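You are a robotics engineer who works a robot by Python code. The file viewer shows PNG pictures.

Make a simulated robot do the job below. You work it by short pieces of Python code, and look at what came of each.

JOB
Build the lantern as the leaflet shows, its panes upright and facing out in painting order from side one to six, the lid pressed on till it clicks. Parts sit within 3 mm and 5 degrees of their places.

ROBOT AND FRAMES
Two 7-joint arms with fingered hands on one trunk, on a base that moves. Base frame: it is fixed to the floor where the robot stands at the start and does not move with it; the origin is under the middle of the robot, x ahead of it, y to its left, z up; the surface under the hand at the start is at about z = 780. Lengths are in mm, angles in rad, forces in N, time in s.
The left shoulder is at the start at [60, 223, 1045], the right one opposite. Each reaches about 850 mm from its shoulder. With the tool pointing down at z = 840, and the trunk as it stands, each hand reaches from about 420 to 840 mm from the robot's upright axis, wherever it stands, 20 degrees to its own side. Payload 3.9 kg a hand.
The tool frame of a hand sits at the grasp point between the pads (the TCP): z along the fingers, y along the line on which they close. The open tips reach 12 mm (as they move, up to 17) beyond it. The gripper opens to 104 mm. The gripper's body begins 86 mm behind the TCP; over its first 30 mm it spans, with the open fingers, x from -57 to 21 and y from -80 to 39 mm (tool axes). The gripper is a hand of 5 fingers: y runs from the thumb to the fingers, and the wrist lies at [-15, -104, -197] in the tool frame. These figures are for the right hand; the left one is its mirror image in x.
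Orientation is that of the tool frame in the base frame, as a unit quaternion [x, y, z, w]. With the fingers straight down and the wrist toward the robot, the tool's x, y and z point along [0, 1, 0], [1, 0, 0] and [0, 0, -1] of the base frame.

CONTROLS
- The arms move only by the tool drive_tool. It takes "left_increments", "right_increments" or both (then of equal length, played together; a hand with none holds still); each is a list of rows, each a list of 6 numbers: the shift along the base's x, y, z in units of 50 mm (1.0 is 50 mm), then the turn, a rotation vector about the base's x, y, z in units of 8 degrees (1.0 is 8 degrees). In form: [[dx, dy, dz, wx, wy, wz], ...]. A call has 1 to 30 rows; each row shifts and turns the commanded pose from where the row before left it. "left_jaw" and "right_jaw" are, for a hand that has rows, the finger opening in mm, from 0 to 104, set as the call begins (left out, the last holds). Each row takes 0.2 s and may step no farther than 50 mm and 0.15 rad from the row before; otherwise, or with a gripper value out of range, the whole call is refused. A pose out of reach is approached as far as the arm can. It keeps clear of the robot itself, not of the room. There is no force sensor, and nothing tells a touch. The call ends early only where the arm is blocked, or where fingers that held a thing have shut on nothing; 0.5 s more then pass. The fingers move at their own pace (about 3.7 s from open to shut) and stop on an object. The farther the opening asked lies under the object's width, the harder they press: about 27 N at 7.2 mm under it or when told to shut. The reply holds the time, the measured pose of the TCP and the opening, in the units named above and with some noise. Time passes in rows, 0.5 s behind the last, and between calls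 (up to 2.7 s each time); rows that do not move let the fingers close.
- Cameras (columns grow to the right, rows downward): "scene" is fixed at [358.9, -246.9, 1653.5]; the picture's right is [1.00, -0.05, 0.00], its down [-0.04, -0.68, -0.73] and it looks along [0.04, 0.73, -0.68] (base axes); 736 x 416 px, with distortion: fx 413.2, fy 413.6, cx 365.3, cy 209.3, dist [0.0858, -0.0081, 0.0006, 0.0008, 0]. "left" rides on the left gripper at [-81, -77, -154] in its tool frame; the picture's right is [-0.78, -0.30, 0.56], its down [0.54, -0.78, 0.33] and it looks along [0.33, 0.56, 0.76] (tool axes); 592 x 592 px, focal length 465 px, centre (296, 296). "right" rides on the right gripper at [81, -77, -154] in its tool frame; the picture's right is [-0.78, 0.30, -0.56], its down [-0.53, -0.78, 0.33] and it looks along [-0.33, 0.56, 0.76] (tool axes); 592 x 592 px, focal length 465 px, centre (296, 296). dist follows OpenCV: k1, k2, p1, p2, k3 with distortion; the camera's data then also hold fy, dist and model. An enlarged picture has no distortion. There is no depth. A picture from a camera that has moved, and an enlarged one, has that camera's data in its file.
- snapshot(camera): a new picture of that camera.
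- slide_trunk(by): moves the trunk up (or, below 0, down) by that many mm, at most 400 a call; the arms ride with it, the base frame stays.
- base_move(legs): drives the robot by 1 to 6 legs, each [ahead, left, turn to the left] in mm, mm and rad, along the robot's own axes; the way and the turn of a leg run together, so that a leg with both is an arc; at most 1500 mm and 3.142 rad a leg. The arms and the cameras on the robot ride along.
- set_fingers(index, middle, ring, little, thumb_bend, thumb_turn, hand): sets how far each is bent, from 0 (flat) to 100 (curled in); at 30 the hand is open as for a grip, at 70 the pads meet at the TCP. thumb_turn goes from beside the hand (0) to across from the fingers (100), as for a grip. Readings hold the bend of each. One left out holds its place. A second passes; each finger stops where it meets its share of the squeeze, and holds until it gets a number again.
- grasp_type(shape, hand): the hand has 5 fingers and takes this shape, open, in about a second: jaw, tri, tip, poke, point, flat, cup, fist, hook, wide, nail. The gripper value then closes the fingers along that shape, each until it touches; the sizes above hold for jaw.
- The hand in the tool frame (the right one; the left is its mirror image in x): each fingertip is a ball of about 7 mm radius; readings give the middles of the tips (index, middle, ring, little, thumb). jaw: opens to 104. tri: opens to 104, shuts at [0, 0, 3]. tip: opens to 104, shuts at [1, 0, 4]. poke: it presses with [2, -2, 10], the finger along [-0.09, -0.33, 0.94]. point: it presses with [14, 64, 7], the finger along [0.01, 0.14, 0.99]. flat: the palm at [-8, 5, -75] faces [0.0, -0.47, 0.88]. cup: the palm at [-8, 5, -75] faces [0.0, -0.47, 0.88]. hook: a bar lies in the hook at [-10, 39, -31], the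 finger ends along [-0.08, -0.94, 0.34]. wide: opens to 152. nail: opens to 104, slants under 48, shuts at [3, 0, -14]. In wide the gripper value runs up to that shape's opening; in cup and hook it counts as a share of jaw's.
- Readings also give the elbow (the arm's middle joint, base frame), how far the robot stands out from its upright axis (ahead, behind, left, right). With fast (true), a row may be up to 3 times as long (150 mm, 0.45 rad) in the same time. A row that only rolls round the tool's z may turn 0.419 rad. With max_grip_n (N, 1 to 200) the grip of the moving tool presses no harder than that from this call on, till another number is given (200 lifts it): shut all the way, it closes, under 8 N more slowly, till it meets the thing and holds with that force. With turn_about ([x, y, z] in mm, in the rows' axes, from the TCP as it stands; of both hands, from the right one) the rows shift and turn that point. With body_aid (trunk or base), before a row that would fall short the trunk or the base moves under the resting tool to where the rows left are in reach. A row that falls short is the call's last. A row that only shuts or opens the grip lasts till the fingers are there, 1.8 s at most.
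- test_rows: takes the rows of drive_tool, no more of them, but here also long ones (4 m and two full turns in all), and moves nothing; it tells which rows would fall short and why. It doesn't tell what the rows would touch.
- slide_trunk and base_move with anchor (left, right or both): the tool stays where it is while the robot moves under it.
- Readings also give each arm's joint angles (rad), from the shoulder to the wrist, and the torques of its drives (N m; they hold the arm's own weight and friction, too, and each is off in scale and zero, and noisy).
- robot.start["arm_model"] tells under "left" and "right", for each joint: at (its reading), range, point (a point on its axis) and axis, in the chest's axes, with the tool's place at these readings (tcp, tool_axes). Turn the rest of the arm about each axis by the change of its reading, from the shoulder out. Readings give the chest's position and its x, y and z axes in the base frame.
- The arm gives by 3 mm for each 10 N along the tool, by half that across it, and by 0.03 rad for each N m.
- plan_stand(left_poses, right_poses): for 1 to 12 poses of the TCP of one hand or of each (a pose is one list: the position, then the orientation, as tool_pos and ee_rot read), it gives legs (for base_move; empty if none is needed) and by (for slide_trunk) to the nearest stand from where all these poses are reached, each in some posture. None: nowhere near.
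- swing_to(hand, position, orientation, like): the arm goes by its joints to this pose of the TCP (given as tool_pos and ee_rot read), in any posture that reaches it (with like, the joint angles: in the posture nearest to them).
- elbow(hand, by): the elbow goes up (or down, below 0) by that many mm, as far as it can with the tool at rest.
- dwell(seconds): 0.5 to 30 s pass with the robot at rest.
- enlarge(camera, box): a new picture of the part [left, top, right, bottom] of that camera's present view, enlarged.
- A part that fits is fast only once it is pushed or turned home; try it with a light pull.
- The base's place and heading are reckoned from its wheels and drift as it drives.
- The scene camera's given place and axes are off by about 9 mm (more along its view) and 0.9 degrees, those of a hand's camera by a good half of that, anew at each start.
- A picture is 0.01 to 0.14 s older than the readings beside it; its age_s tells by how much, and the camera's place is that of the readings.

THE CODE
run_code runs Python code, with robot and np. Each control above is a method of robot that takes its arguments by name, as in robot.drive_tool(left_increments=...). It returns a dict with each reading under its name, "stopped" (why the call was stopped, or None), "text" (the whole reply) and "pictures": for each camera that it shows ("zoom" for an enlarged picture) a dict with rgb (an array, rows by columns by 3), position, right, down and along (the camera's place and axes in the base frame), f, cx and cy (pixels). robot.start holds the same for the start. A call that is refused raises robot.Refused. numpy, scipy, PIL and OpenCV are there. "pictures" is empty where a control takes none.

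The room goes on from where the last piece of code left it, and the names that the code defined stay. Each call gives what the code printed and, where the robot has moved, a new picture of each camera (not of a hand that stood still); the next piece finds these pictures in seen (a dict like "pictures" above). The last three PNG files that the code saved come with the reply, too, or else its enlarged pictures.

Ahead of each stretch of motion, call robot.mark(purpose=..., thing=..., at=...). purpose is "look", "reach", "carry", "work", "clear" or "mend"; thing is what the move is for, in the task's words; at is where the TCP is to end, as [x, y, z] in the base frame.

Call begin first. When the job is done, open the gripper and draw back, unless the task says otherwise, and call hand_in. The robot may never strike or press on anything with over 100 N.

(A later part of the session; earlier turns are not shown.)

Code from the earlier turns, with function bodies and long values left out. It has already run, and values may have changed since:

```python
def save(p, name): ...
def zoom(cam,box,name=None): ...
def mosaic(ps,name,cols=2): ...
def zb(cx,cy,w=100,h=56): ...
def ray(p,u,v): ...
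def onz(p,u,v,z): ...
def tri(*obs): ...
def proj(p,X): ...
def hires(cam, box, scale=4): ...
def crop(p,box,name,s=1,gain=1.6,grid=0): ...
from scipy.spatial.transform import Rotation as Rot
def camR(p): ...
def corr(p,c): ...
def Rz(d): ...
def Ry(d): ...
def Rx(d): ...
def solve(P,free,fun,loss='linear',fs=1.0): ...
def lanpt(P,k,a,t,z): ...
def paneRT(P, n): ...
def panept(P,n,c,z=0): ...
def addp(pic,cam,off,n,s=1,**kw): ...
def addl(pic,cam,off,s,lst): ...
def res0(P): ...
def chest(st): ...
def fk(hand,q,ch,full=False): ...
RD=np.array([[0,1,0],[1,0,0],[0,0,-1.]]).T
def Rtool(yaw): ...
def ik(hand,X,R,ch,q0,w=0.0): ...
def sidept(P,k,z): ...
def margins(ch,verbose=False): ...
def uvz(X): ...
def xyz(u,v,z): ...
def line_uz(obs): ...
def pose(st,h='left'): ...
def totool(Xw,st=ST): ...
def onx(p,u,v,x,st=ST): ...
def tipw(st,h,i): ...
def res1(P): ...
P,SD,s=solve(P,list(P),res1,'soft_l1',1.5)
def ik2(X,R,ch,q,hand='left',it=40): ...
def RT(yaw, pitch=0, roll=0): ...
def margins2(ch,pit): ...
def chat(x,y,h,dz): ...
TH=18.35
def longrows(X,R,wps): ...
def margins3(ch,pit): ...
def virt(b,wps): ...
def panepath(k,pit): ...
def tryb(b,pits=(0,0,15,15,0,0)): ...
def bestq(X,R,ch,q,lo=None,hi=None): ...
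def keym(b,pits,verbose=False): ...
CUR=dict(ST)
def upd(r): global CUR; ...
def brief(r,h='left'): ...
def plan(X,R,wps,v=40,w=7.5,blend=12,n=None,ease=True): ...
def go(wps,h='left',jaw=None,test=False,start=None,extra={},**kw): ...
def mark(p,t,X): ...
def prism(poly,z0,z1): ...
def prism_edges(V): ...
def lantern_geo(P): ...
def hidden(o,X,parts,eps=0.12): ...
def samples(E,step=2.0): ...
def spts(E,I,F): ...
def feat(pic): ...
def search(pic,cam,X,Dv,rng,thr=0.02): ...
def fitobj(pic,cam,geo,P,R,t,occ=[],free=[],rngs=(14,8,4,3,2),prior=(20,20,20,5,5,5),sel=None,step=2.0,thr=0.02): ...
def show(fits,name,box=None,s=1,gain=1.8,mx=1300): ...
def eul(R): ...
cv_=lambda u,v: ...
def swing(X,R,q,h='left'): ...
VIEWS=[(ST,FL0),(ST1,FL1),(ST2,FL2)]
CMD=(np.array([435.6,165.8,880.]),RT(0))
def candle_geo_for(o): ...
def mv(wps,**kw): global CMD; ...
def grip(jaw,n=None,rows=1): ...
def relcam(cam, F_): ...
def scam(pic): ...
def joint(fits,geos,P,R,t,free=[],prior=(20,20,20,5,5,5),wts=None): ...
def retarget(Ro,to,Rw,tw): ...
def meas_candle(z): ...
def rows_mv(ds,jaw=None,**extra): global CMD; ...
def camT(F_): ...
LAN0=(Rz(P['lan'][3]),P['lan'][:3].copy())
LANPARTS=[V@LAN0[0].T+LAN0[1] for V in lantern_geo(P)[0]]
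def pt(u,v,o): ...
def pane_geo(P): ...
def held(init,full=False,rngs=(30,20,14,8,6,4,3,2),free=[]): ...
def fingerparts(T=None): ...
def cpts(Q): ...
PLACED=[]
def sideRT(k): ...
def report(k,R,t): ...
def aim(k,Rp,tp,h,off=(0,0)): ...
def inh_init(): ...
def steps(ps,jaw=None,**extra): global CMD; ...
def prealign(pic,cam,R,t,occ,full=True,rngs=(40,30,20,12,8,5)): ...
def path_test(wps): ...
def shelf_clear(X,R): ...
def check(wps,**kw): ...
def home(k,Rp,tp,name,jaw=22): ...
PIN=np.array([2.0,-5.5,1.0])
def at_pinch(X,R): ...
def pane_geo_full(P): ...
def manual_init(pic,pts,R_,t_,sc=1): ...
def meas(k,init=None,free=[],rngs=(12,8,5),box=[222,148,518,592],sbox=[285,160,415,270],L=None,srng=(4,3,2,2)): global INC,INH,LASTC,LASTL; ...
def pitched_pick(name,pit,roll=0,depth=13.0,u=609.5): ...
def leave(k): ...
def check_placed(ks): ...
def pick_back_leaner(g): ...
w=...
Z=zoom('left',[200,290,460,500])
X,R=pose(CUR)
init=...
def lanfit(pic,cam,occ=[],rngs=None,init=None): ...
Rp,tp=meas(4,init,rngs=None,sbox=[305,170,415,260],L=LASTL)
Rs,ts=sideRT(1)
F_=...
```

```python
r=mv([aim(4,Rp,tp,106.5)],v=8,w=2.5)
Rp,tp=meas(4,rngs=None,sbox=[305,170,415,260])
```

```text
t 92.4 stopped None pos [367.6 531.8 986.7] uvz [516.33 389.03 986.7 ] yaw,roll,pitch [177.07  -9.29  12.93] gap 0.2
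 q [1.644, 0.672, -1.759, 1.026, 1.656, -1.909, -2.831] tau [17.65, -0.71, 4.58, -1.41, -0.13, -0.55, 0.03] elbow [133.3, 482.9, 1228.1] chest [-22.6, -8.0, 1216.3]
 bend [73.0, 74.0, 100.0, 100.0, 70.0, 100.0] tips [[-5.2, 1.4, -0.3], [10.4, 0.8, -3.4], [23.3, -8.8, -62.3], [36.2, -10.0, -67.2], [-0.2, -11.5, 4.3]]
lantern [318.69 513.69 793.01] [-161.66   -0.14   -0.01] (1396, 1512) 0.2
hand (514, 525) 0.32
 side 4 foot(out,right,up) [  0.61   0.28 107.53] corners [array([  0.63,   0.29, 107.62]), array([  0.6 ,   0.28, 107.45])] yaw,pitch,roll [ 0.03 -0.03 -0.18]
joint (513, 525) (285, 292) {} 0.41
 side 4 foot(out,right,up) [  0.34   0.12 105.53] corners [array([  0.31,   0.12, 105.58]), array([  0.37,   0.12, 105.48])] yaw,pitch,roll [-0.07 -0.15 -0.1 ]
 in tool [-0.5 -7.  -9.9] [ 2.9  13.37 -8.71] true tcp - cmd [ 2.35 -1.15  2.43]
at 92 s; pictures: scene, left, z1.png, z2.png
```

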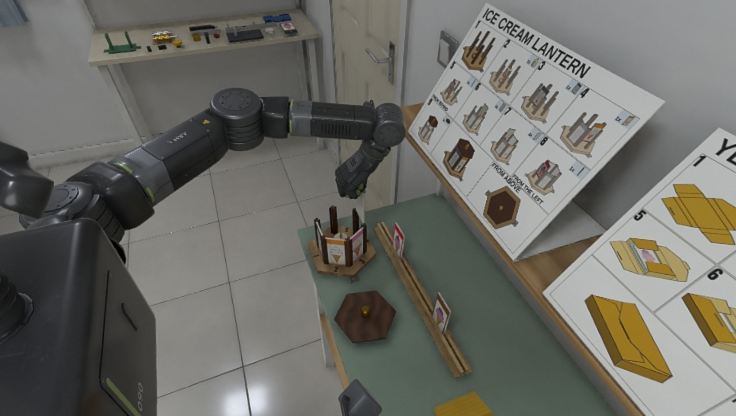

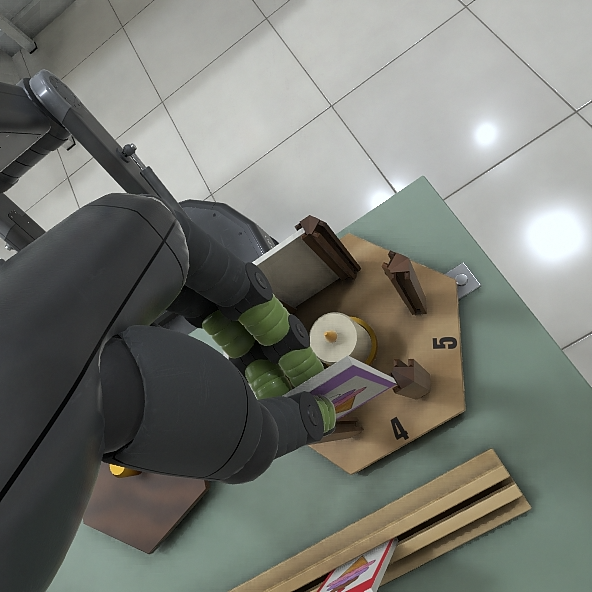

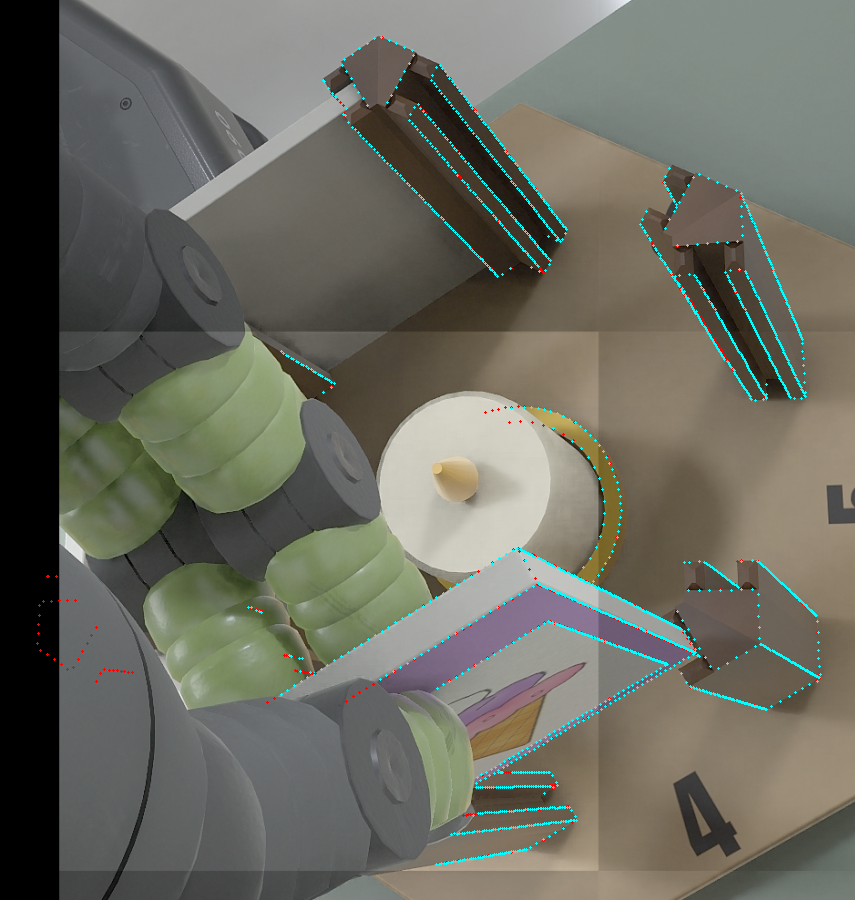

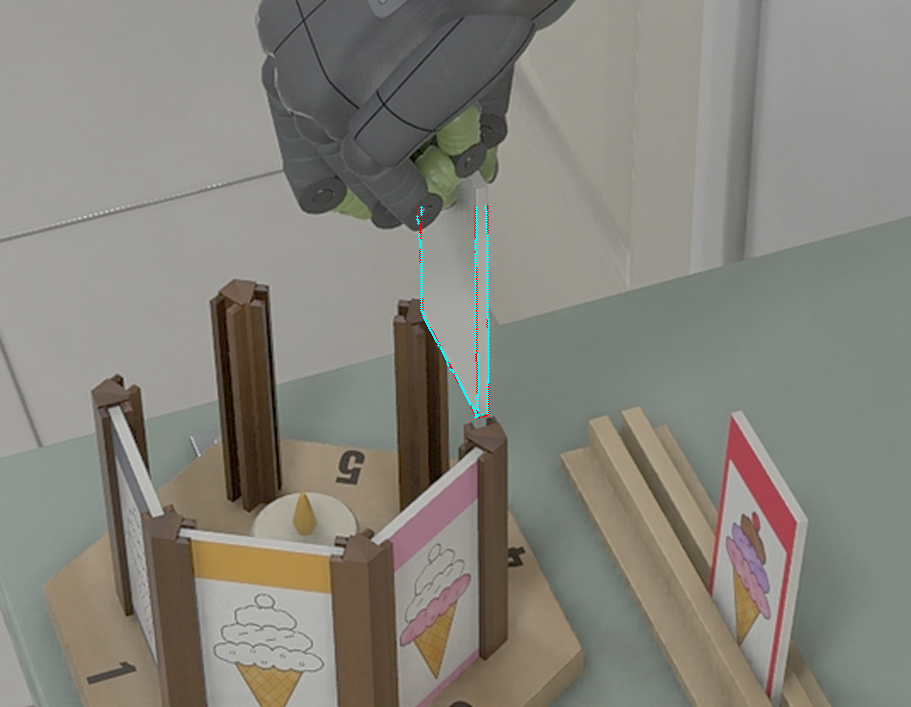

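```python
r=steps([aim(4,Rp,tp,h) for h in (103.7,101.3,98,93.5)])
Rp,tp=meas(4,rngs=None,sbox=[305,170,415,260])
print([shelf_clear(*aim(4,Rp,tp,h)) for h in (80,60,40,20,0)])
print('little knuckle over pane top',(np.array([45,5.6,-49.3])-INH[1])@INH[0],'middle tip',(np.array([10.4,0.8,-3.4])-INH[1])@INH[0])
```

```text
t 93.6 stopped None pos [366.3 530.3 974.5] uvz [514.62 388.02 974.5 ] yaw,roll,pitch [176.82  -9.61  12.54] gap 0.2
 q [1.62, 0.663, -1.761, 1.014, 1.649, -1.897, -2.834] tau [18.22, -1.05, 4.68, -0.85, -0.07, -0.64, 0.09] elbow [133.2, 480.7, 1223.6] chest [-22.6, -8.0, 1216.3]
 bend [73.0, 74.0, 100.0, 100.0, 70.0, 100.0] tips [[-5.2, 1.4, -0.3], [10.4, 0.8, -3.4], [23.3, -8.8, -62.3], [36.2, -10.0, -67.2], [-0.2, -11.5, 4.3]]
 cmd [368.07 528.74 973.19] err [-1.77  1.56  1.31]
lantern [318.14 514.42 792.54] [-161.62   -0.05   -0.15] (1408, 1530) 0.24
hand (504, 523) 0.31
 side 4 foot(out,right,up) [-0.36  0.32 94.86] corners [array([-0.31,  0.32, 94.9 ]), array([-0.41,  0.32, 94.82])] yaw,pitch,roll [ 0.1   0.29 -0.09]
joint (506, 523) (235, 248) {} 0.36
 side 4 foot(out,right,up) [-0.52  0.23 93.7 ] corners [array([-0.5 ,  0.23, 93.72]), array([-0.54,  0.23, 93.68])] yaw,pitch,roll [ 0.04  0.22 -0.05]
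 in tool [-2.07 -7.64 -9.52] [ 3.25 13.33 -8.79] true tcp - cmd [ 1.8  -2.59  2.61]
[(37, 0), (28, 0), (24, 0), (24, 0), (24, 0)]
little knuckle over pane top [-24.63 -51.06  27.57] middle tip [ -7.48 -10.6   -9.8 ]
at 94 s; pictures: scene, left, z1.png, z2.png
```

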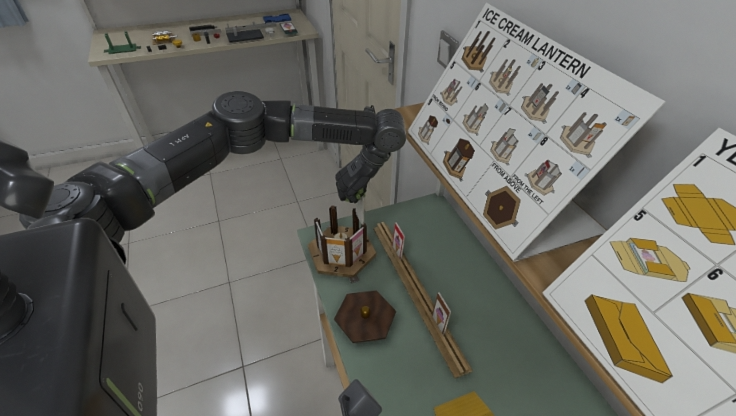

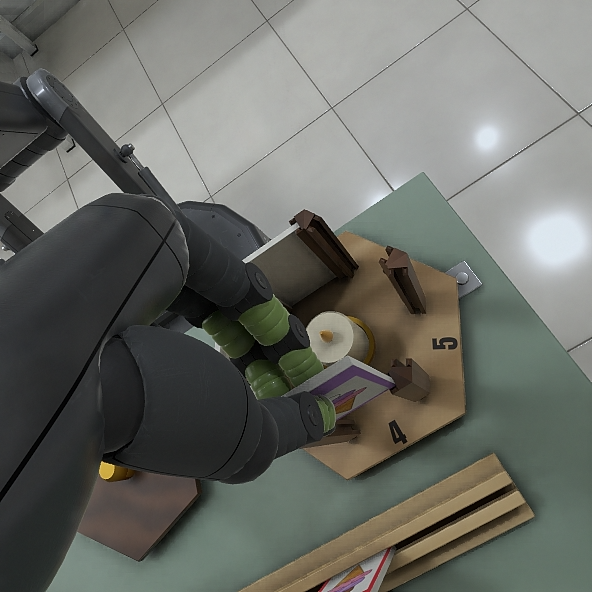

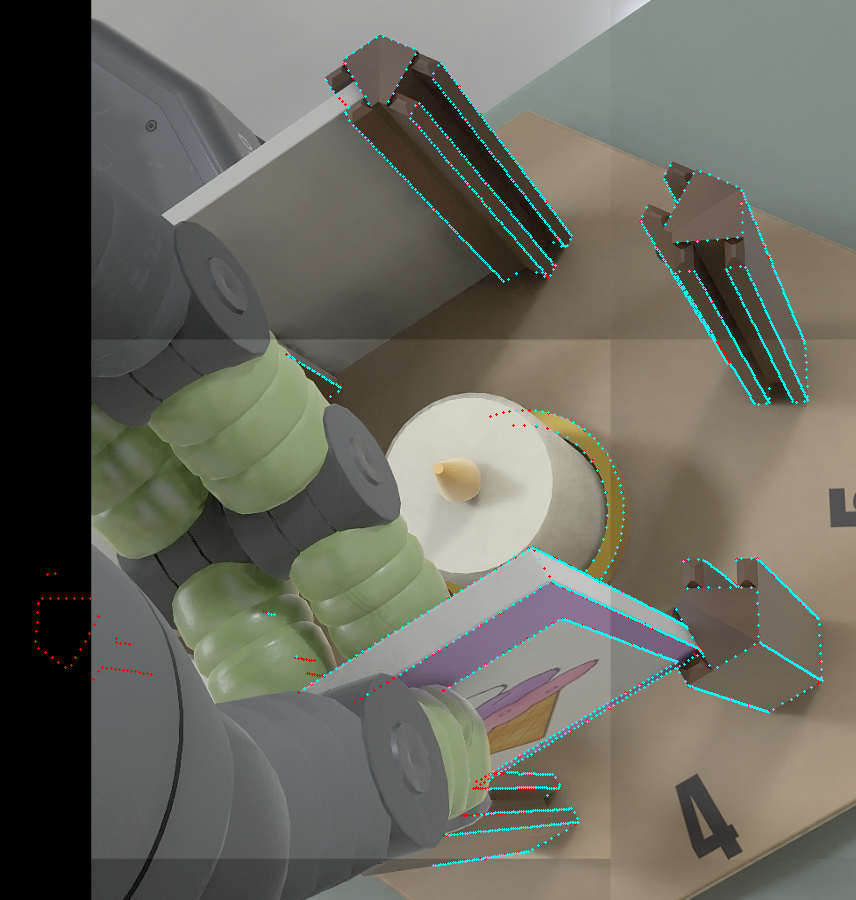

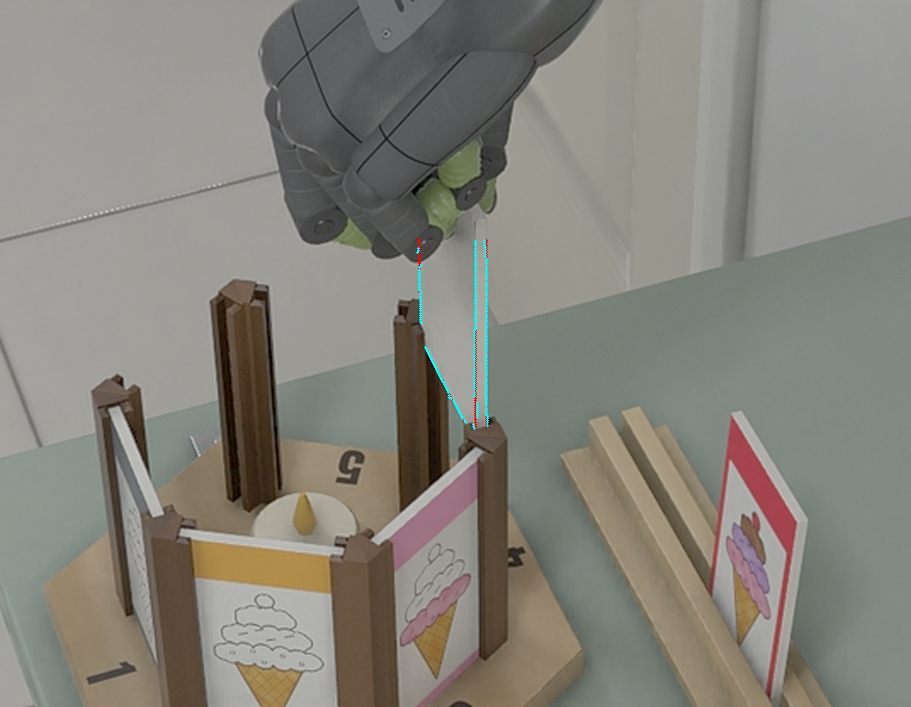

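```python
def home_p(k,Rp,tp,name):
    r=steps([aim(k,Rp,tp,h) for h in (88,77,63,49,35,22,11,4,0.5,-1.2)])
    if r and not r['stopped'] and pose(r)[0][2]-CMD[0][2]<5:
        mark('clear',name,CMD[0]+[0,0,50])
        r=upd(robot.set_fingers(hand='left',thumb_bend=54));brief(r)
        Rs,ts=sideRT(k);PLACED.append(pane_geo(P)[0][0]@Rs.T+ts+[0,0,P['Hp']])
    return r
r=home_p(4,Rp,tp,'pane four (purple)')
g=pitched_pick('brown',14,2)
lv=leave(4)
w1=[lv[1],(xyz(490,320,938),RT(-140,14,-4)),(xyz(500,200,938),RT(-70,14,0)),(g[0]+[0,0,38],g[1])]
ps=[lv[0]]+plan(*lv[0],w1,v=36,w=8,blend=6)
print(len(ps),min(shelf_clear(*p) for p in ps))
w2=[(g[0]+xyz(-1,0,34),g[1]),at_pinch(xyz(520,130,985),RT(-22,14,1)),at_pinch(xyz(480,290,1008),RT(-80,14,0)),at_pinch(sidept(P,5,1000),RT(-123,13.3,0))]
path_test([lv[0]]+w1+[g]+w2+[at_pinch(sidept(P,5,880),RT(-123,13,0))])
```

```text
t 95.8 stopped None pos [366.9 531.3 879.3] uvz [515.51 388.78 879.3 ] yaw,roll,pitch [177.08  -9.47  12.8 ] gap 0.1
 q [1.463, 0.614, -1.791, 0.922, 1.62, -1.724, -2.862] tau [18.23, -1.1, 4.32, -1.69, -0.29, 0.02, -0.03] elbow [143.8, 466.8, 1177.8] chest [-23.4, -9.4, 1214.8]
 bend [73.0, 73.0, 100.0, 100.0, 70.0, 100.0] tips [[-5.2, 1.4, -0.3], [8.0, 0.8, -0.3], [23.3, -8.8, -62.3], [36.2, -10.0, -67.2], [0.4, -13.0, 3.9]]
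 cmd [368.34 528.52 878.27] err [-1.44  2.78  1.03]
t 97.1 stopped None pos [366.7 531.6 878.8] uvz [515.41 389.12 878.8 ] yaw,roll,pitch [177.09  -9.45  12.96] gap 20.9
 q [1.463, 0.616, -1.791, 0.922, 1.62, -1.723, -2.862] tau [18.41, 0.12, 4.39, -1.13, -0.34, -0.03, -0.02] elbow [146.2, 469.2, 1172.9] chest [-23.5, -9.4, 1214.8]
 bend [73.0, 72.0, 100.0, 100.0, 58.0, 100.0] tips [[-5.2, 1.4, -0.3], [7.8, 3.8, 0.1], [23.3, -8.8, -62.3], [36.2, -10.0, -67.2], [2.1, -33.7, 3.3]]
27 (28, 1)
every row is in reach
at 97 s; pictures: scene, left
```

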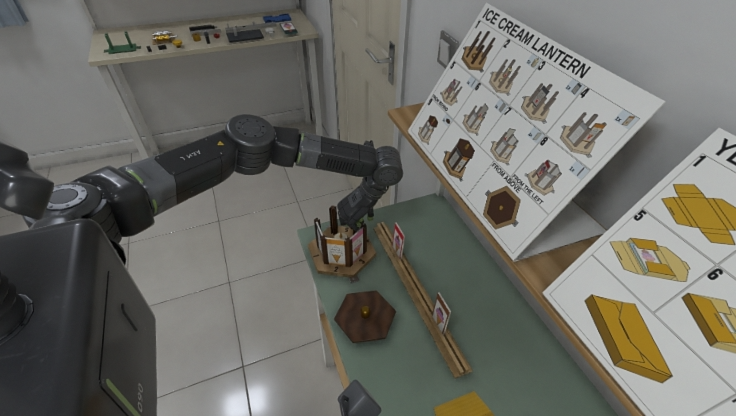

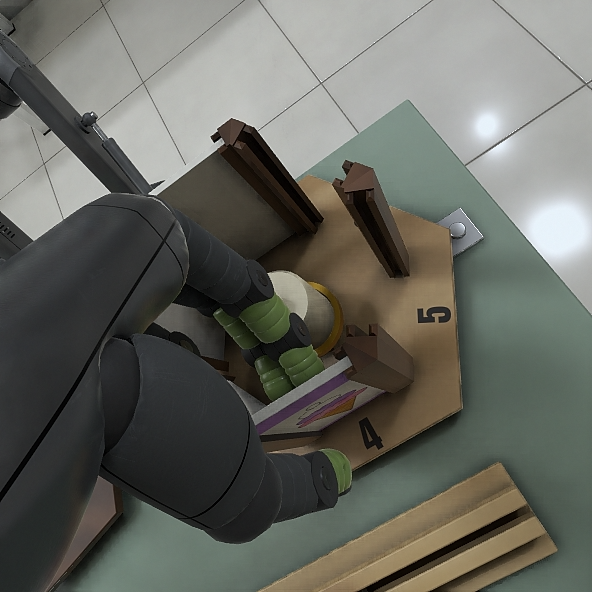

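```python
mark('reach','pane five (brown)',g[0])
r=steps(ps)
check_placed([2,3,4])
```

```text
t 103.0 stopped None pos [555.7 263.3 908.4] uvz [610.34  74.97 908.4 ] yaw,roll,pitch [ 0.11  1.98 14.17] gap 15.2
 q [1.564, 0.213, -1.862, 1.025, 1.365, -1.065, 0.909] tau [19.85, -1.26, 4.67, -1.46, -0.51, 0.16, 0.08] elbow [231.6, 367.0, 1205.1] chest [-23.0, -9.8, 1215.9]
 bend [74.0, 73.0, 100.0, 100.0, 58.0, 100.0] tips [[-5.2, 0.3, -1.7], [7.8, 2.1, -1.1], [23.3, -8.8, -62.3], [36.2, -10.0, -67.2], [1.8, -29.0, 2.9]]
 cmd [555.59 262.67 907.62] err [0.11 0.63 0.78]
2 [ 0.   -0.   -0.15] (234, 235) 0.21
3 [ 0.    0.   -0.36] (224, 226) 0.22
4 [ 0.   -0.    1.42] (101, 108) 0.24
at 103 s; pictures: scene, left, z2.png
```

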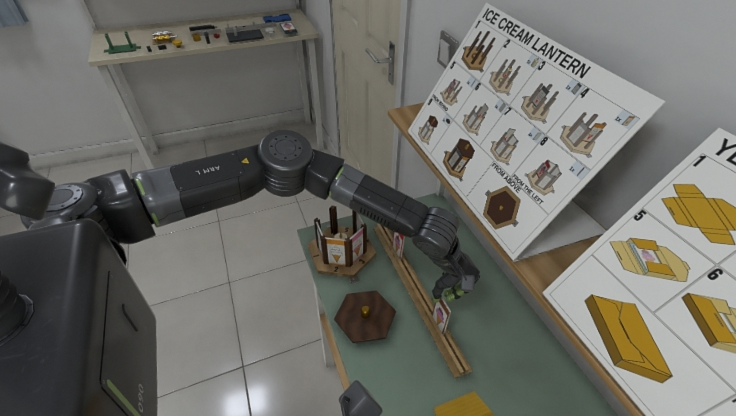

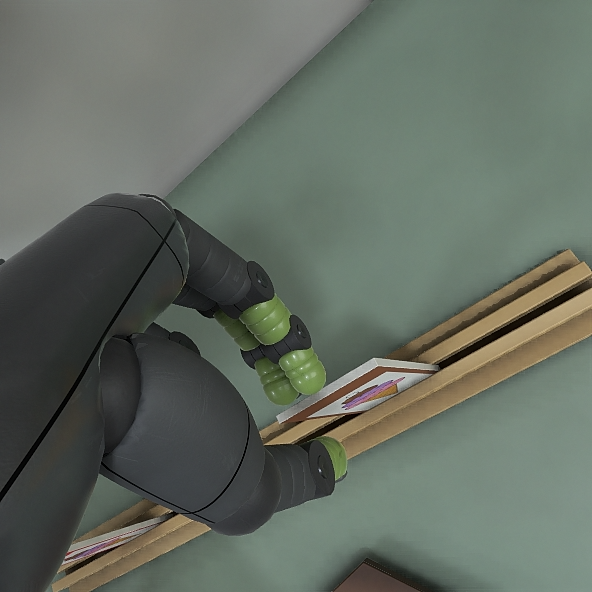

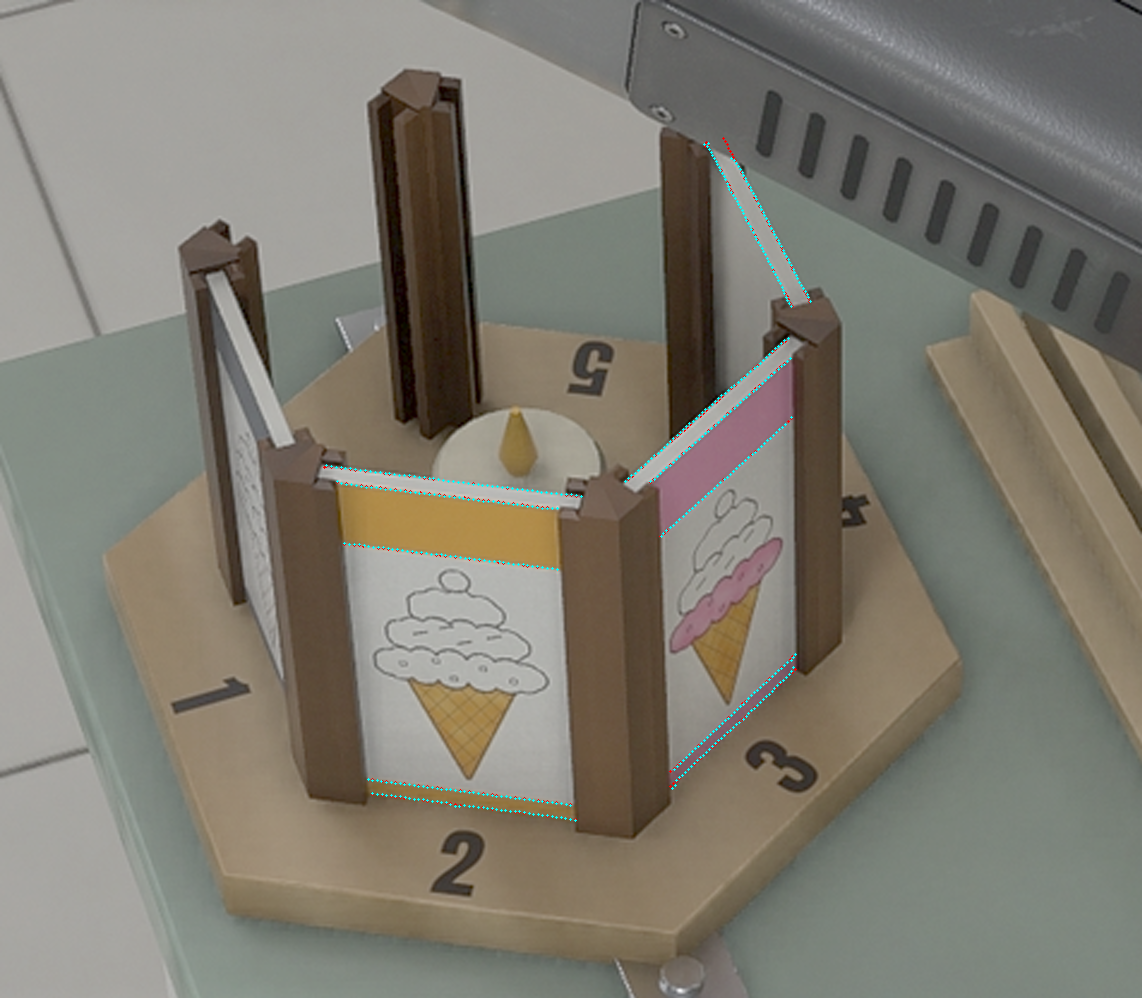

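```python
print(shelf_clear(g[0]+xyz(10.5,0,24),g[1]))
r=pick_back_leaner(g)
crop(zoom('left',[200,290,460,500]),[0,0,592,592],'z1.png',s=1.5)
```

```text
(27, 0)
t 103.9 stopped None pos [555.6 263.4 908.5] uvz [610.27  75.09 908.5 ] yaw,roll,pitch [ 0.01  2.06 14.23] gap 13.0
 q [1.564, 0.213, -1.864, 1.025, 1.363, -1.063, 0.909] tau [19.82, -0.54, 5.31, -1.66, -0.39, 0.2, 0.03] elbow [231.6, 367.0, 1205.1] chest [-23.1, -9.8, 1215.9]
 bend [74.0, 74.0, 100.0, 100.0, 58.0, 100.0] tips [[-4.3, -2.6, -2.2], [9.1, -1.0, -1.9], [23.3, -8.8, -62.3], [36.2, -10.0, -67.2], [1.8, -29.0, 2.9]]
t 105.4 stopped None pos [555.2 266.6 870.1] uvz [610.9   78.26 870.1 ] yaw,roll,pitch [ 0.01  2.04 14.07] gap 13.0
 q [1.492, 0.197, -1.869, 0.979, 1.321, -1.012, 0.913] tau [20.07, -0.87, 4.65, -1.15, -0.42, 0.22, 0.06] elbow [233.2, 363.7, 1180.5] chest [-23.2, -9.8, 1215.9]
 bend [74.0, 74.0, 100.0, 100.0, 58.0, 100.0] tips [[-4.3, -2.6, -2.2], [9.1, -1.0, -1.9], [23.3, -8.8, -62.3], [36.2, -10.0, -67.2], [1.8, -29.0, 2.9]]
 cmd [555.59 262.67 869.62] err [-0.39  3.93  0.48]
t 106.7 stopped None pos [553.9 264.4 871.7] uvz [608.97  76.58 871.7 ] yaw,roll,pitch [ 0.02  2.   14.32] gap 1.7
 q [1.494, 0.197, -1.868, 0.979, 1.323, -1.014, 0.911] tau [19.22, -0.76, 4.31, -0.99, -0.39, 0.12, 0.08] elbow [233.2, 363.7, 1180.5] chest [-23.3, -9.9, 1215.9]
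 bend [73.0, 73.0, 100.0, 100.0, 70.0, 100.0] tips [[-4.8, -0.9, -1.3], [8.7, -0.1, -3.6], [23.3, -8.8, -62.3], [36.2, -10.0, -67.2], [1.0, -14.4, 4.2]]
at 107 s; pictures: scene, left, z1.png
```

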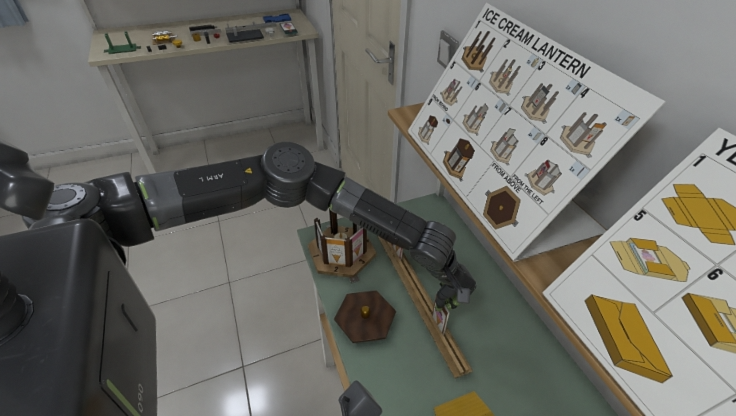

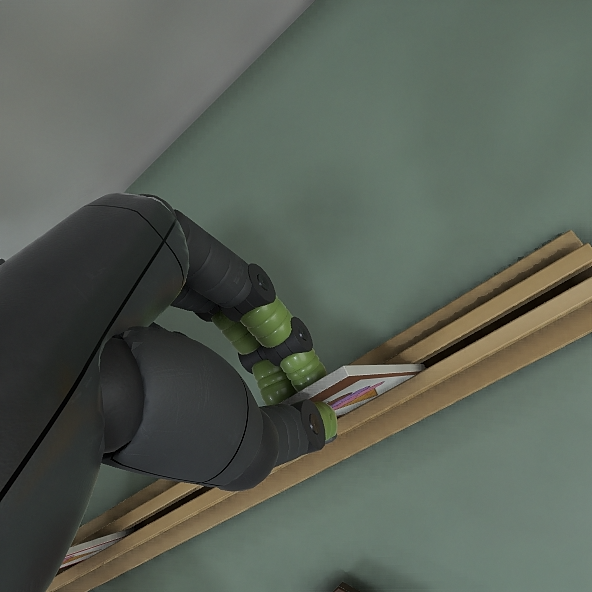

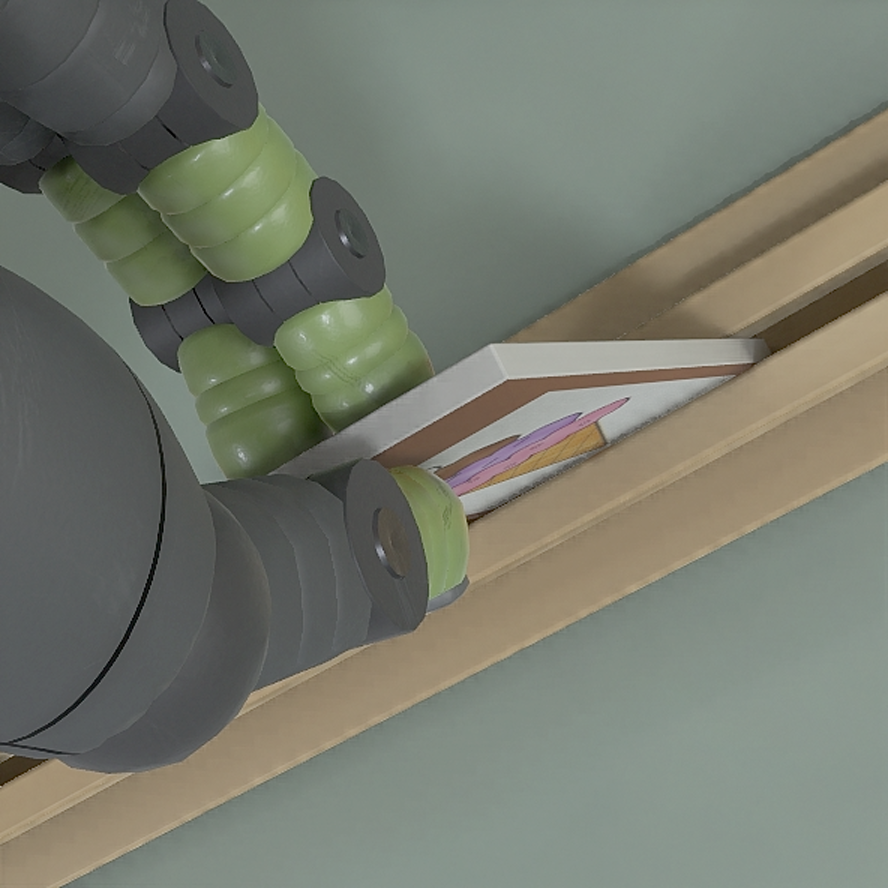

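```python
w=[(CMD[0]+xyz(0,0,34),CMD[1])]+w2[1:]
if check(w,v=34,w=7.8,blend=7)>12:
    mark('carry','pane five (brown)',sidept(P,5,880))
    r=mv(w,v=34,w=7.8,blend=7)
Z=zoom('left',[200,290,460,500]);crop(Z,[0,0,592,592],'z1.png',s=2)
```

```text
19 rows; shelf clearance (35, 1)
t 111.8 stopped None pos [ 329.4  562.8 1000.8] uvz [ 489.83  430.48 1000.8 ] yaw,roll,pitch [-122.93    0.03   13.32] gap 0.1
 q [1.611, 0.899, -1.625, 0.977, 1.967, -1.749, -2.051] tau [15.34, -1.72, 5.03, -1.03, 0.4, -0.29, 0.04] elbow [68.7, 516.1, 1222.0] chest [-24.2, -8.9, 1219.0]
 bend [73.0, 74.0, 100.0, 100.0, 70.0, 100.0] tips [[-3.6, -0.6, -0.9], [11.1, -0.7, -3.4], [23.3, -8.8, -62.3], [36.2, -10.0, -67.2], [1.5, -13.6, 4.6]]
at 112 s; pictures: scene, left, z1.png
```

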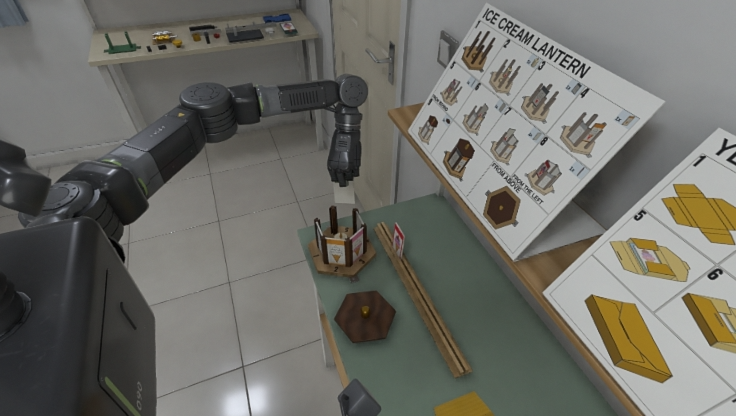

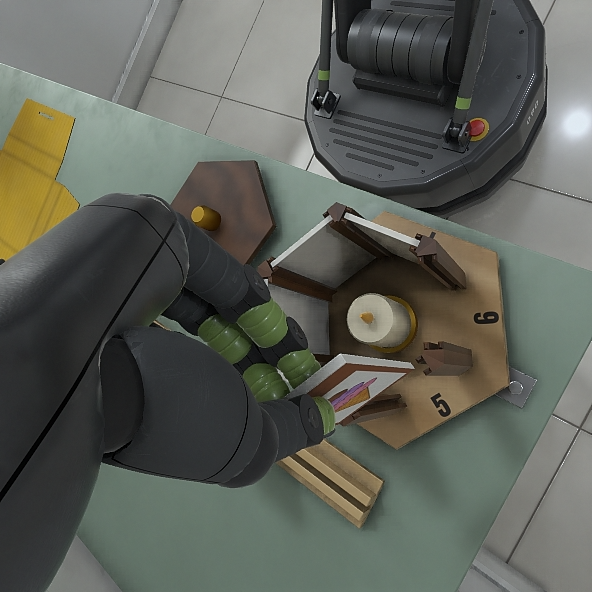

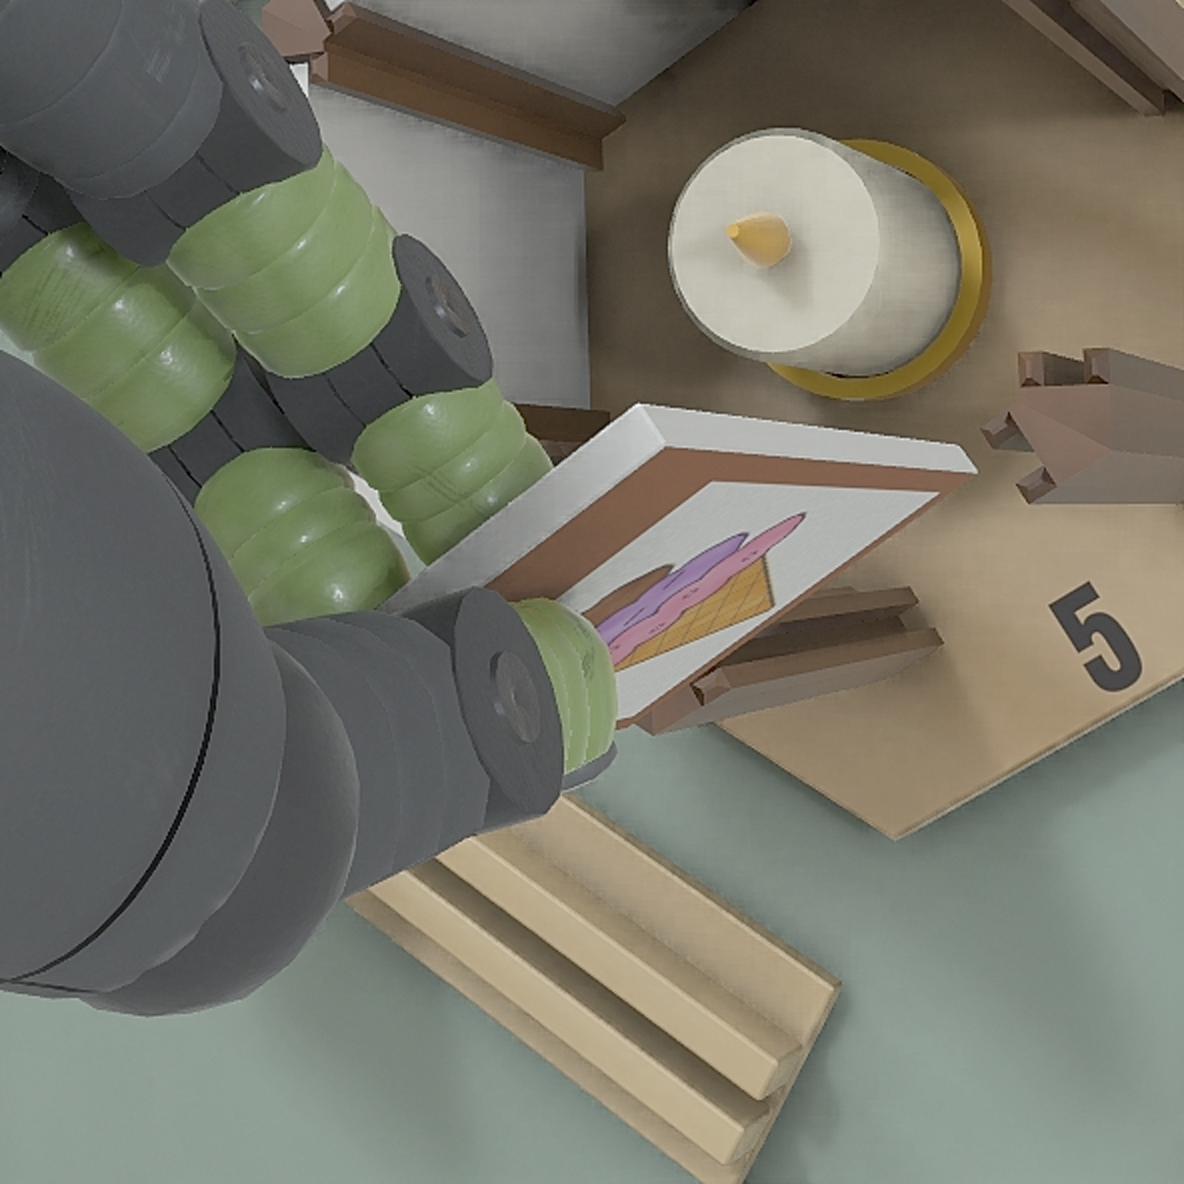

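```python
X,R=pose(CUR)
init=manual_init(Z,[(665,446),(977,473),None,(711,481),(940,493),None,(638,404),(960,446)],sideRT(5)[0],X+R@PIN+[0,0,13],2)
Rp,tp=meas(5,init,rngs=None,sbox=[290,165,400,255])
print([shelf_clear(*aim(5,Rp,tp,h)) for h in (106,80,60,40,20,0)],Rot.from_matrix(Rz(-TH)@aim(5,Rp,tp,0)[1]@RD.T).as_euler('ZXY',degrees=True))
path_test([aim(5,Rp,tp,h) for h in (106,50,0)])
print([(np.array(t)-INH[1])@INH[0] for t in CUR['left_fingertips']])
```

```text
[-2.01  0.05 -0.95 -0.65 -1.25  2.36] [ 0.05  0.6   0.53  0.68  0.08 -0.49  0.32 -0.45 -0.13 -0.23 -0.86 -0.1 ]
lantern [318.13 511.11 793.65] [-161.6    -0.16    0.05] (1605, 1704) 0.22
hand (568, 589) 0.28
 side 5 foot(out,right,up) [  1.75  -2.93 121.09] corners [array([  3.58,  -2.86, 121.8 ]), array([ -0.07,  -3.  , 120.37])] yaw,pitch,roll [ 3.86  0.44 -1.52]
joint (568, 587) (314, 325) {} 0.41
 side 5 foot(out,right,up) [  1.82  -2.78 121.55] corners [array([  3.62,  -2.71, 122.27]), array([  0.02,  -2.85, 120.83])] yaw,pitch,roll [ 3.82  0.46 -1.53]
 in tool [ -0.43  -9.07 -11.91] [ 7.01 13.8   0.24] true tcp - cmd [2.83 1.31 1.36]
[(81, 0), (68, 0), (61, 0), (57, 0), (57, 0), (57, 0)] [-126.82   -1.58   13.58]
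every row is in reach
[array([ -5.16,   4.13, -12.62]), array([ -7.4 , -10.46, -10.54]), array([-15.09, -23.32,  48.27]), array([-16.63, -36.25,  53.  ]), array([  8.08,  -2.53, -15.01])]
at 112 s; pictures: scene, z1.png, z2.png
```

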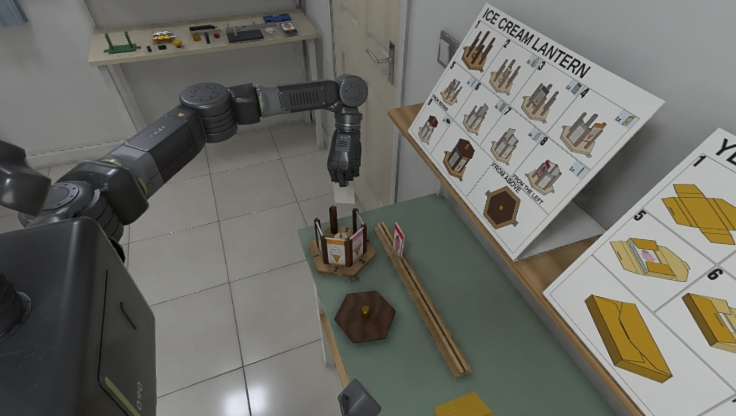

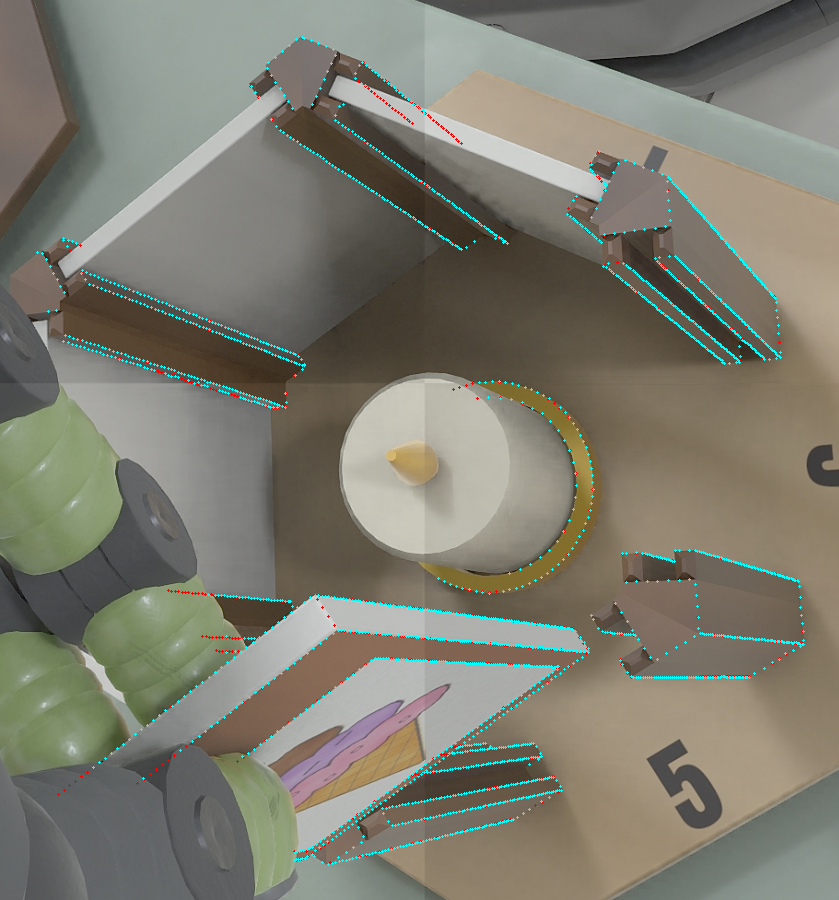

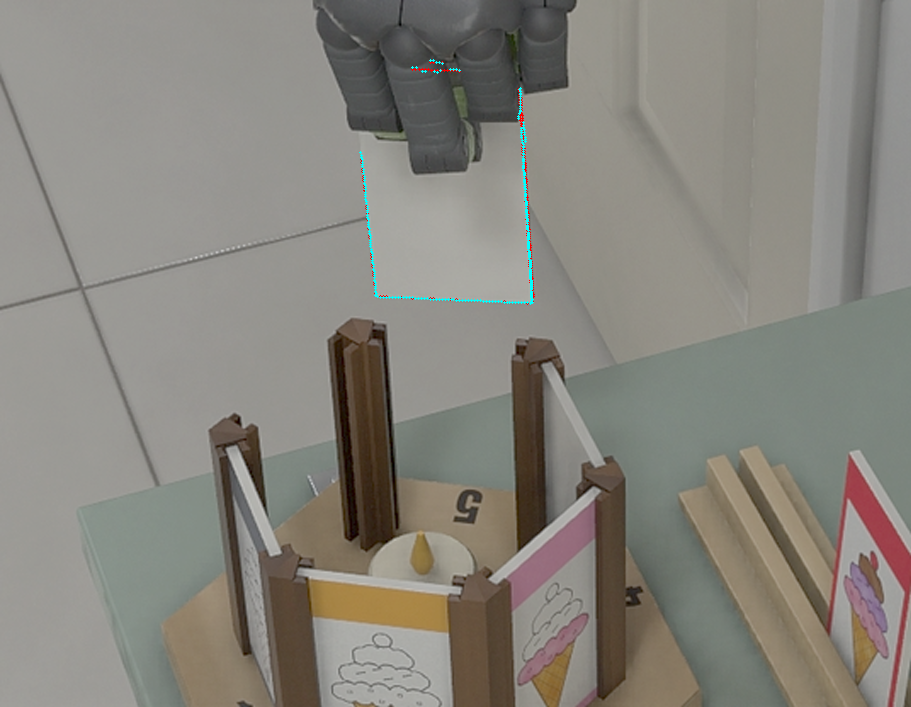

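```python
r=mv([aim(5,Rp,tp,106.5)],v=8,w=2.5)
Rp,tp=meas(5,rngs=None,sbox=[290,165,400,255])
```

```text
t 112.8 stopped None pos [329.  559.9 985.9] uvz [488.54 427.85 985.9 ] yaw,roll,pitch [-126.92   -1.74   13.45] gap 0.1
 q [1.587, 0.871, -1.635, 0.963, 1.943, -1.763, -2.105] tau [16.21, -0.99, 4.66, -1.06, 0.32, -0.44, -0.03] elbow [79.2, 513.5, 1218.2] chest [-24.1, -8.9, 1219.0]
 bend [73.0, 74.0, 100.0, 100.0, 70.0, 100.0] tips [[-3.6, -0.6, -0.9], [11.1, -0.7, -3.4], [23.3, -8.8, -62.3], [36.2, -10.0, -67.2], [1.5, -13.6, 4.6]]
lantern [317.05 512.17 792.48] [-161.73   -0.11    0.02] (1419, 1532) 0.23
hand (572, 609) 0.27
 side 5 foot(out,right,up) [ -0.71  -0.65 106.01] corners [array([ -0.68,  -0.65, 105.96]), array([ -0.75,  -0.65, 106.07])] yaw,pitch,roll [ 0.08 -0.22  0.11]
joint (577, 609) (294, 315) {} 0.4
 side 5 foot(out,right,up) [ -0.63  -0.54 106.55] corners [array([ -0.6 ,  -0.54, 106.51]), array([ -0.66,  -0.54, 106.6 ])] yaw,pitch,roll [ 0.07 -0.18  0.09]
 in tool [ -2.11  -8.77 -10.7 ] [ 7.1  13.44  0.09] true tcp - cmd [ 5.   -0.55  2.57]
at 113 s; pictures: scene, left, z1.png, z2.png
```

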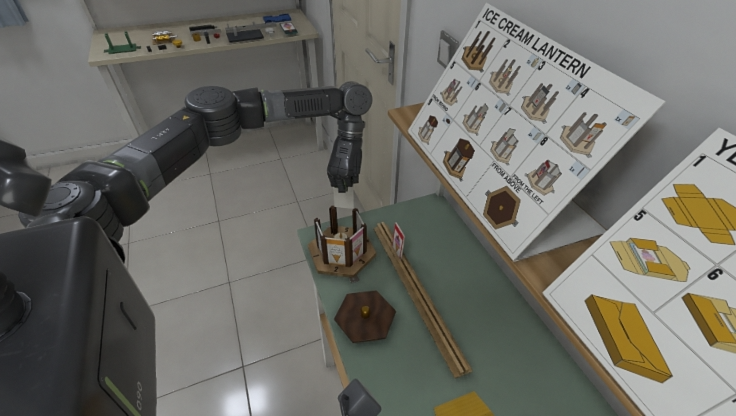

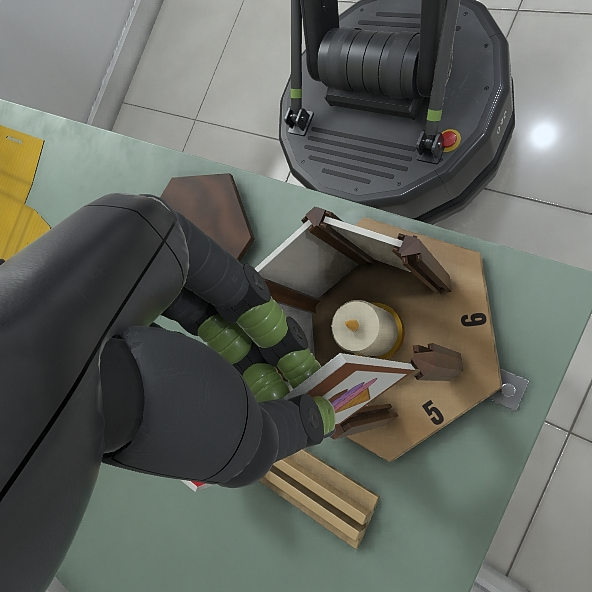

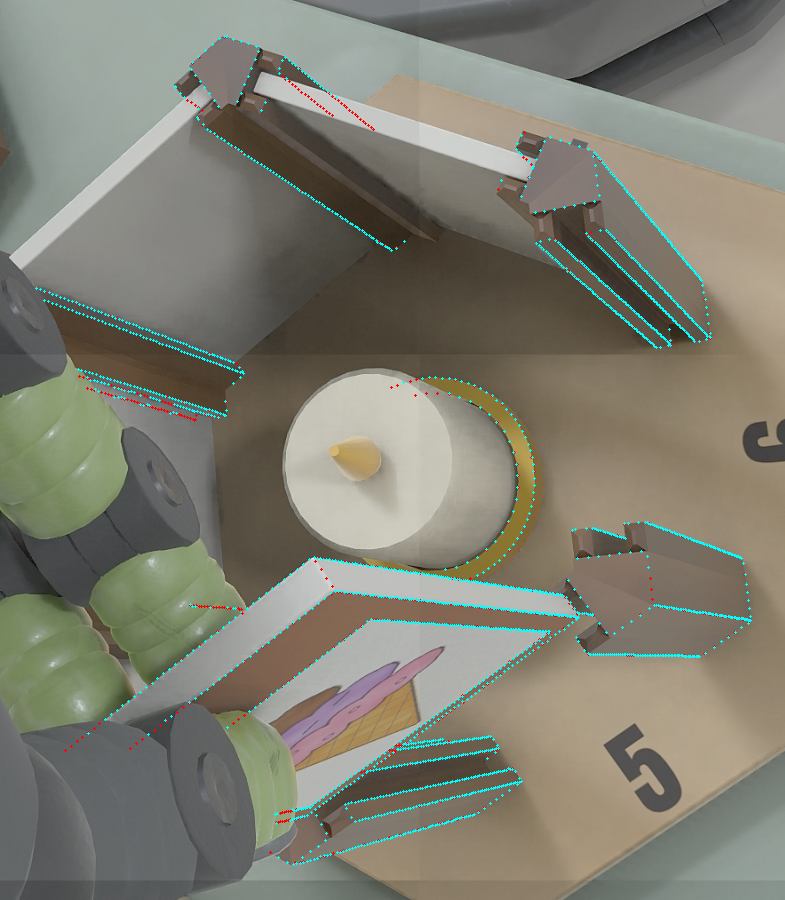

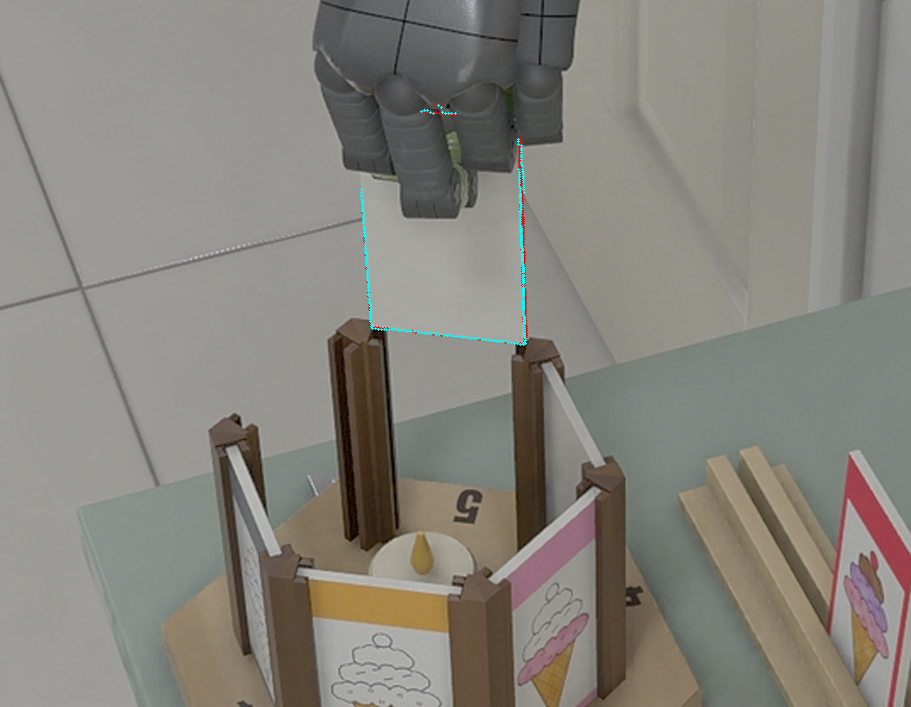

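```python
r=steps([aim(5,Rp,tp,h) for h in (105.3,103.3,101,98,94)])
Rp,tp=meas(5,rngs=None,sbox=[290,165,400,255])
```

```text
t 114.2 stopped None pos [327.1 561.3 973.4] uvz [487.18 429.78 973.4 ] yaw,roll,pitch [-126.8    -1.82   13.32] gap 0.1
 q [1.56, 0.866, -1.632, 0.949, 1.937, -1.744, -2.121] tau [15.99, -1.19, 4.66, -0.83, 0.29, -0.3, -0.02] elbow [77.6, 510.5, 1210.2] chest [-24.1, -8.9, 1219.0]
 bend [73.0, 74.0, 100.0, 100.0, 70.0, 100.0] tips [[-4.0, 0.6, -1.2], [11.1, -0.7, -3.4], [23.3, -8.8, -62.3], [36.2, -10.0, -67.2], [1.5, -13.6, 4.6]]
 cmd [328.1  559.04 972.18] err [-1.    2.26  1.22]
lantern [317.81 511.77 792.96] [-161.7    -0.07   -0.07] (1346, 1421) 0.21
hand (527, 543) 0.27
 side 5 foot(out,right,up) [ 0.41 -0.15 93.2 ] corners [array([ 0.51, -0.15, 93.13]), array([ 0.3 , -0.15, 93.26])] yaw,pitch,roll [0.23 0.13 0.14]
joint (526, 543) (263, 281) {} 0.44
 side 5 foot(out,right,up) [ 0.48 -0.04 93.66] corners [array([ 0.57, -0.04, 93.6 ]), array([ 0.39, -0.04, 93.72])] yaw,pitch,roll [0.19 0.16 0.13]
 in tool [  0.36  -9.25 -10.87] [ 7.13 13.58  0.06] true tcp - cmd [2.89 0.52 2.04]
at 114 s; pictures: scene, left, z1.png, z2.png
```

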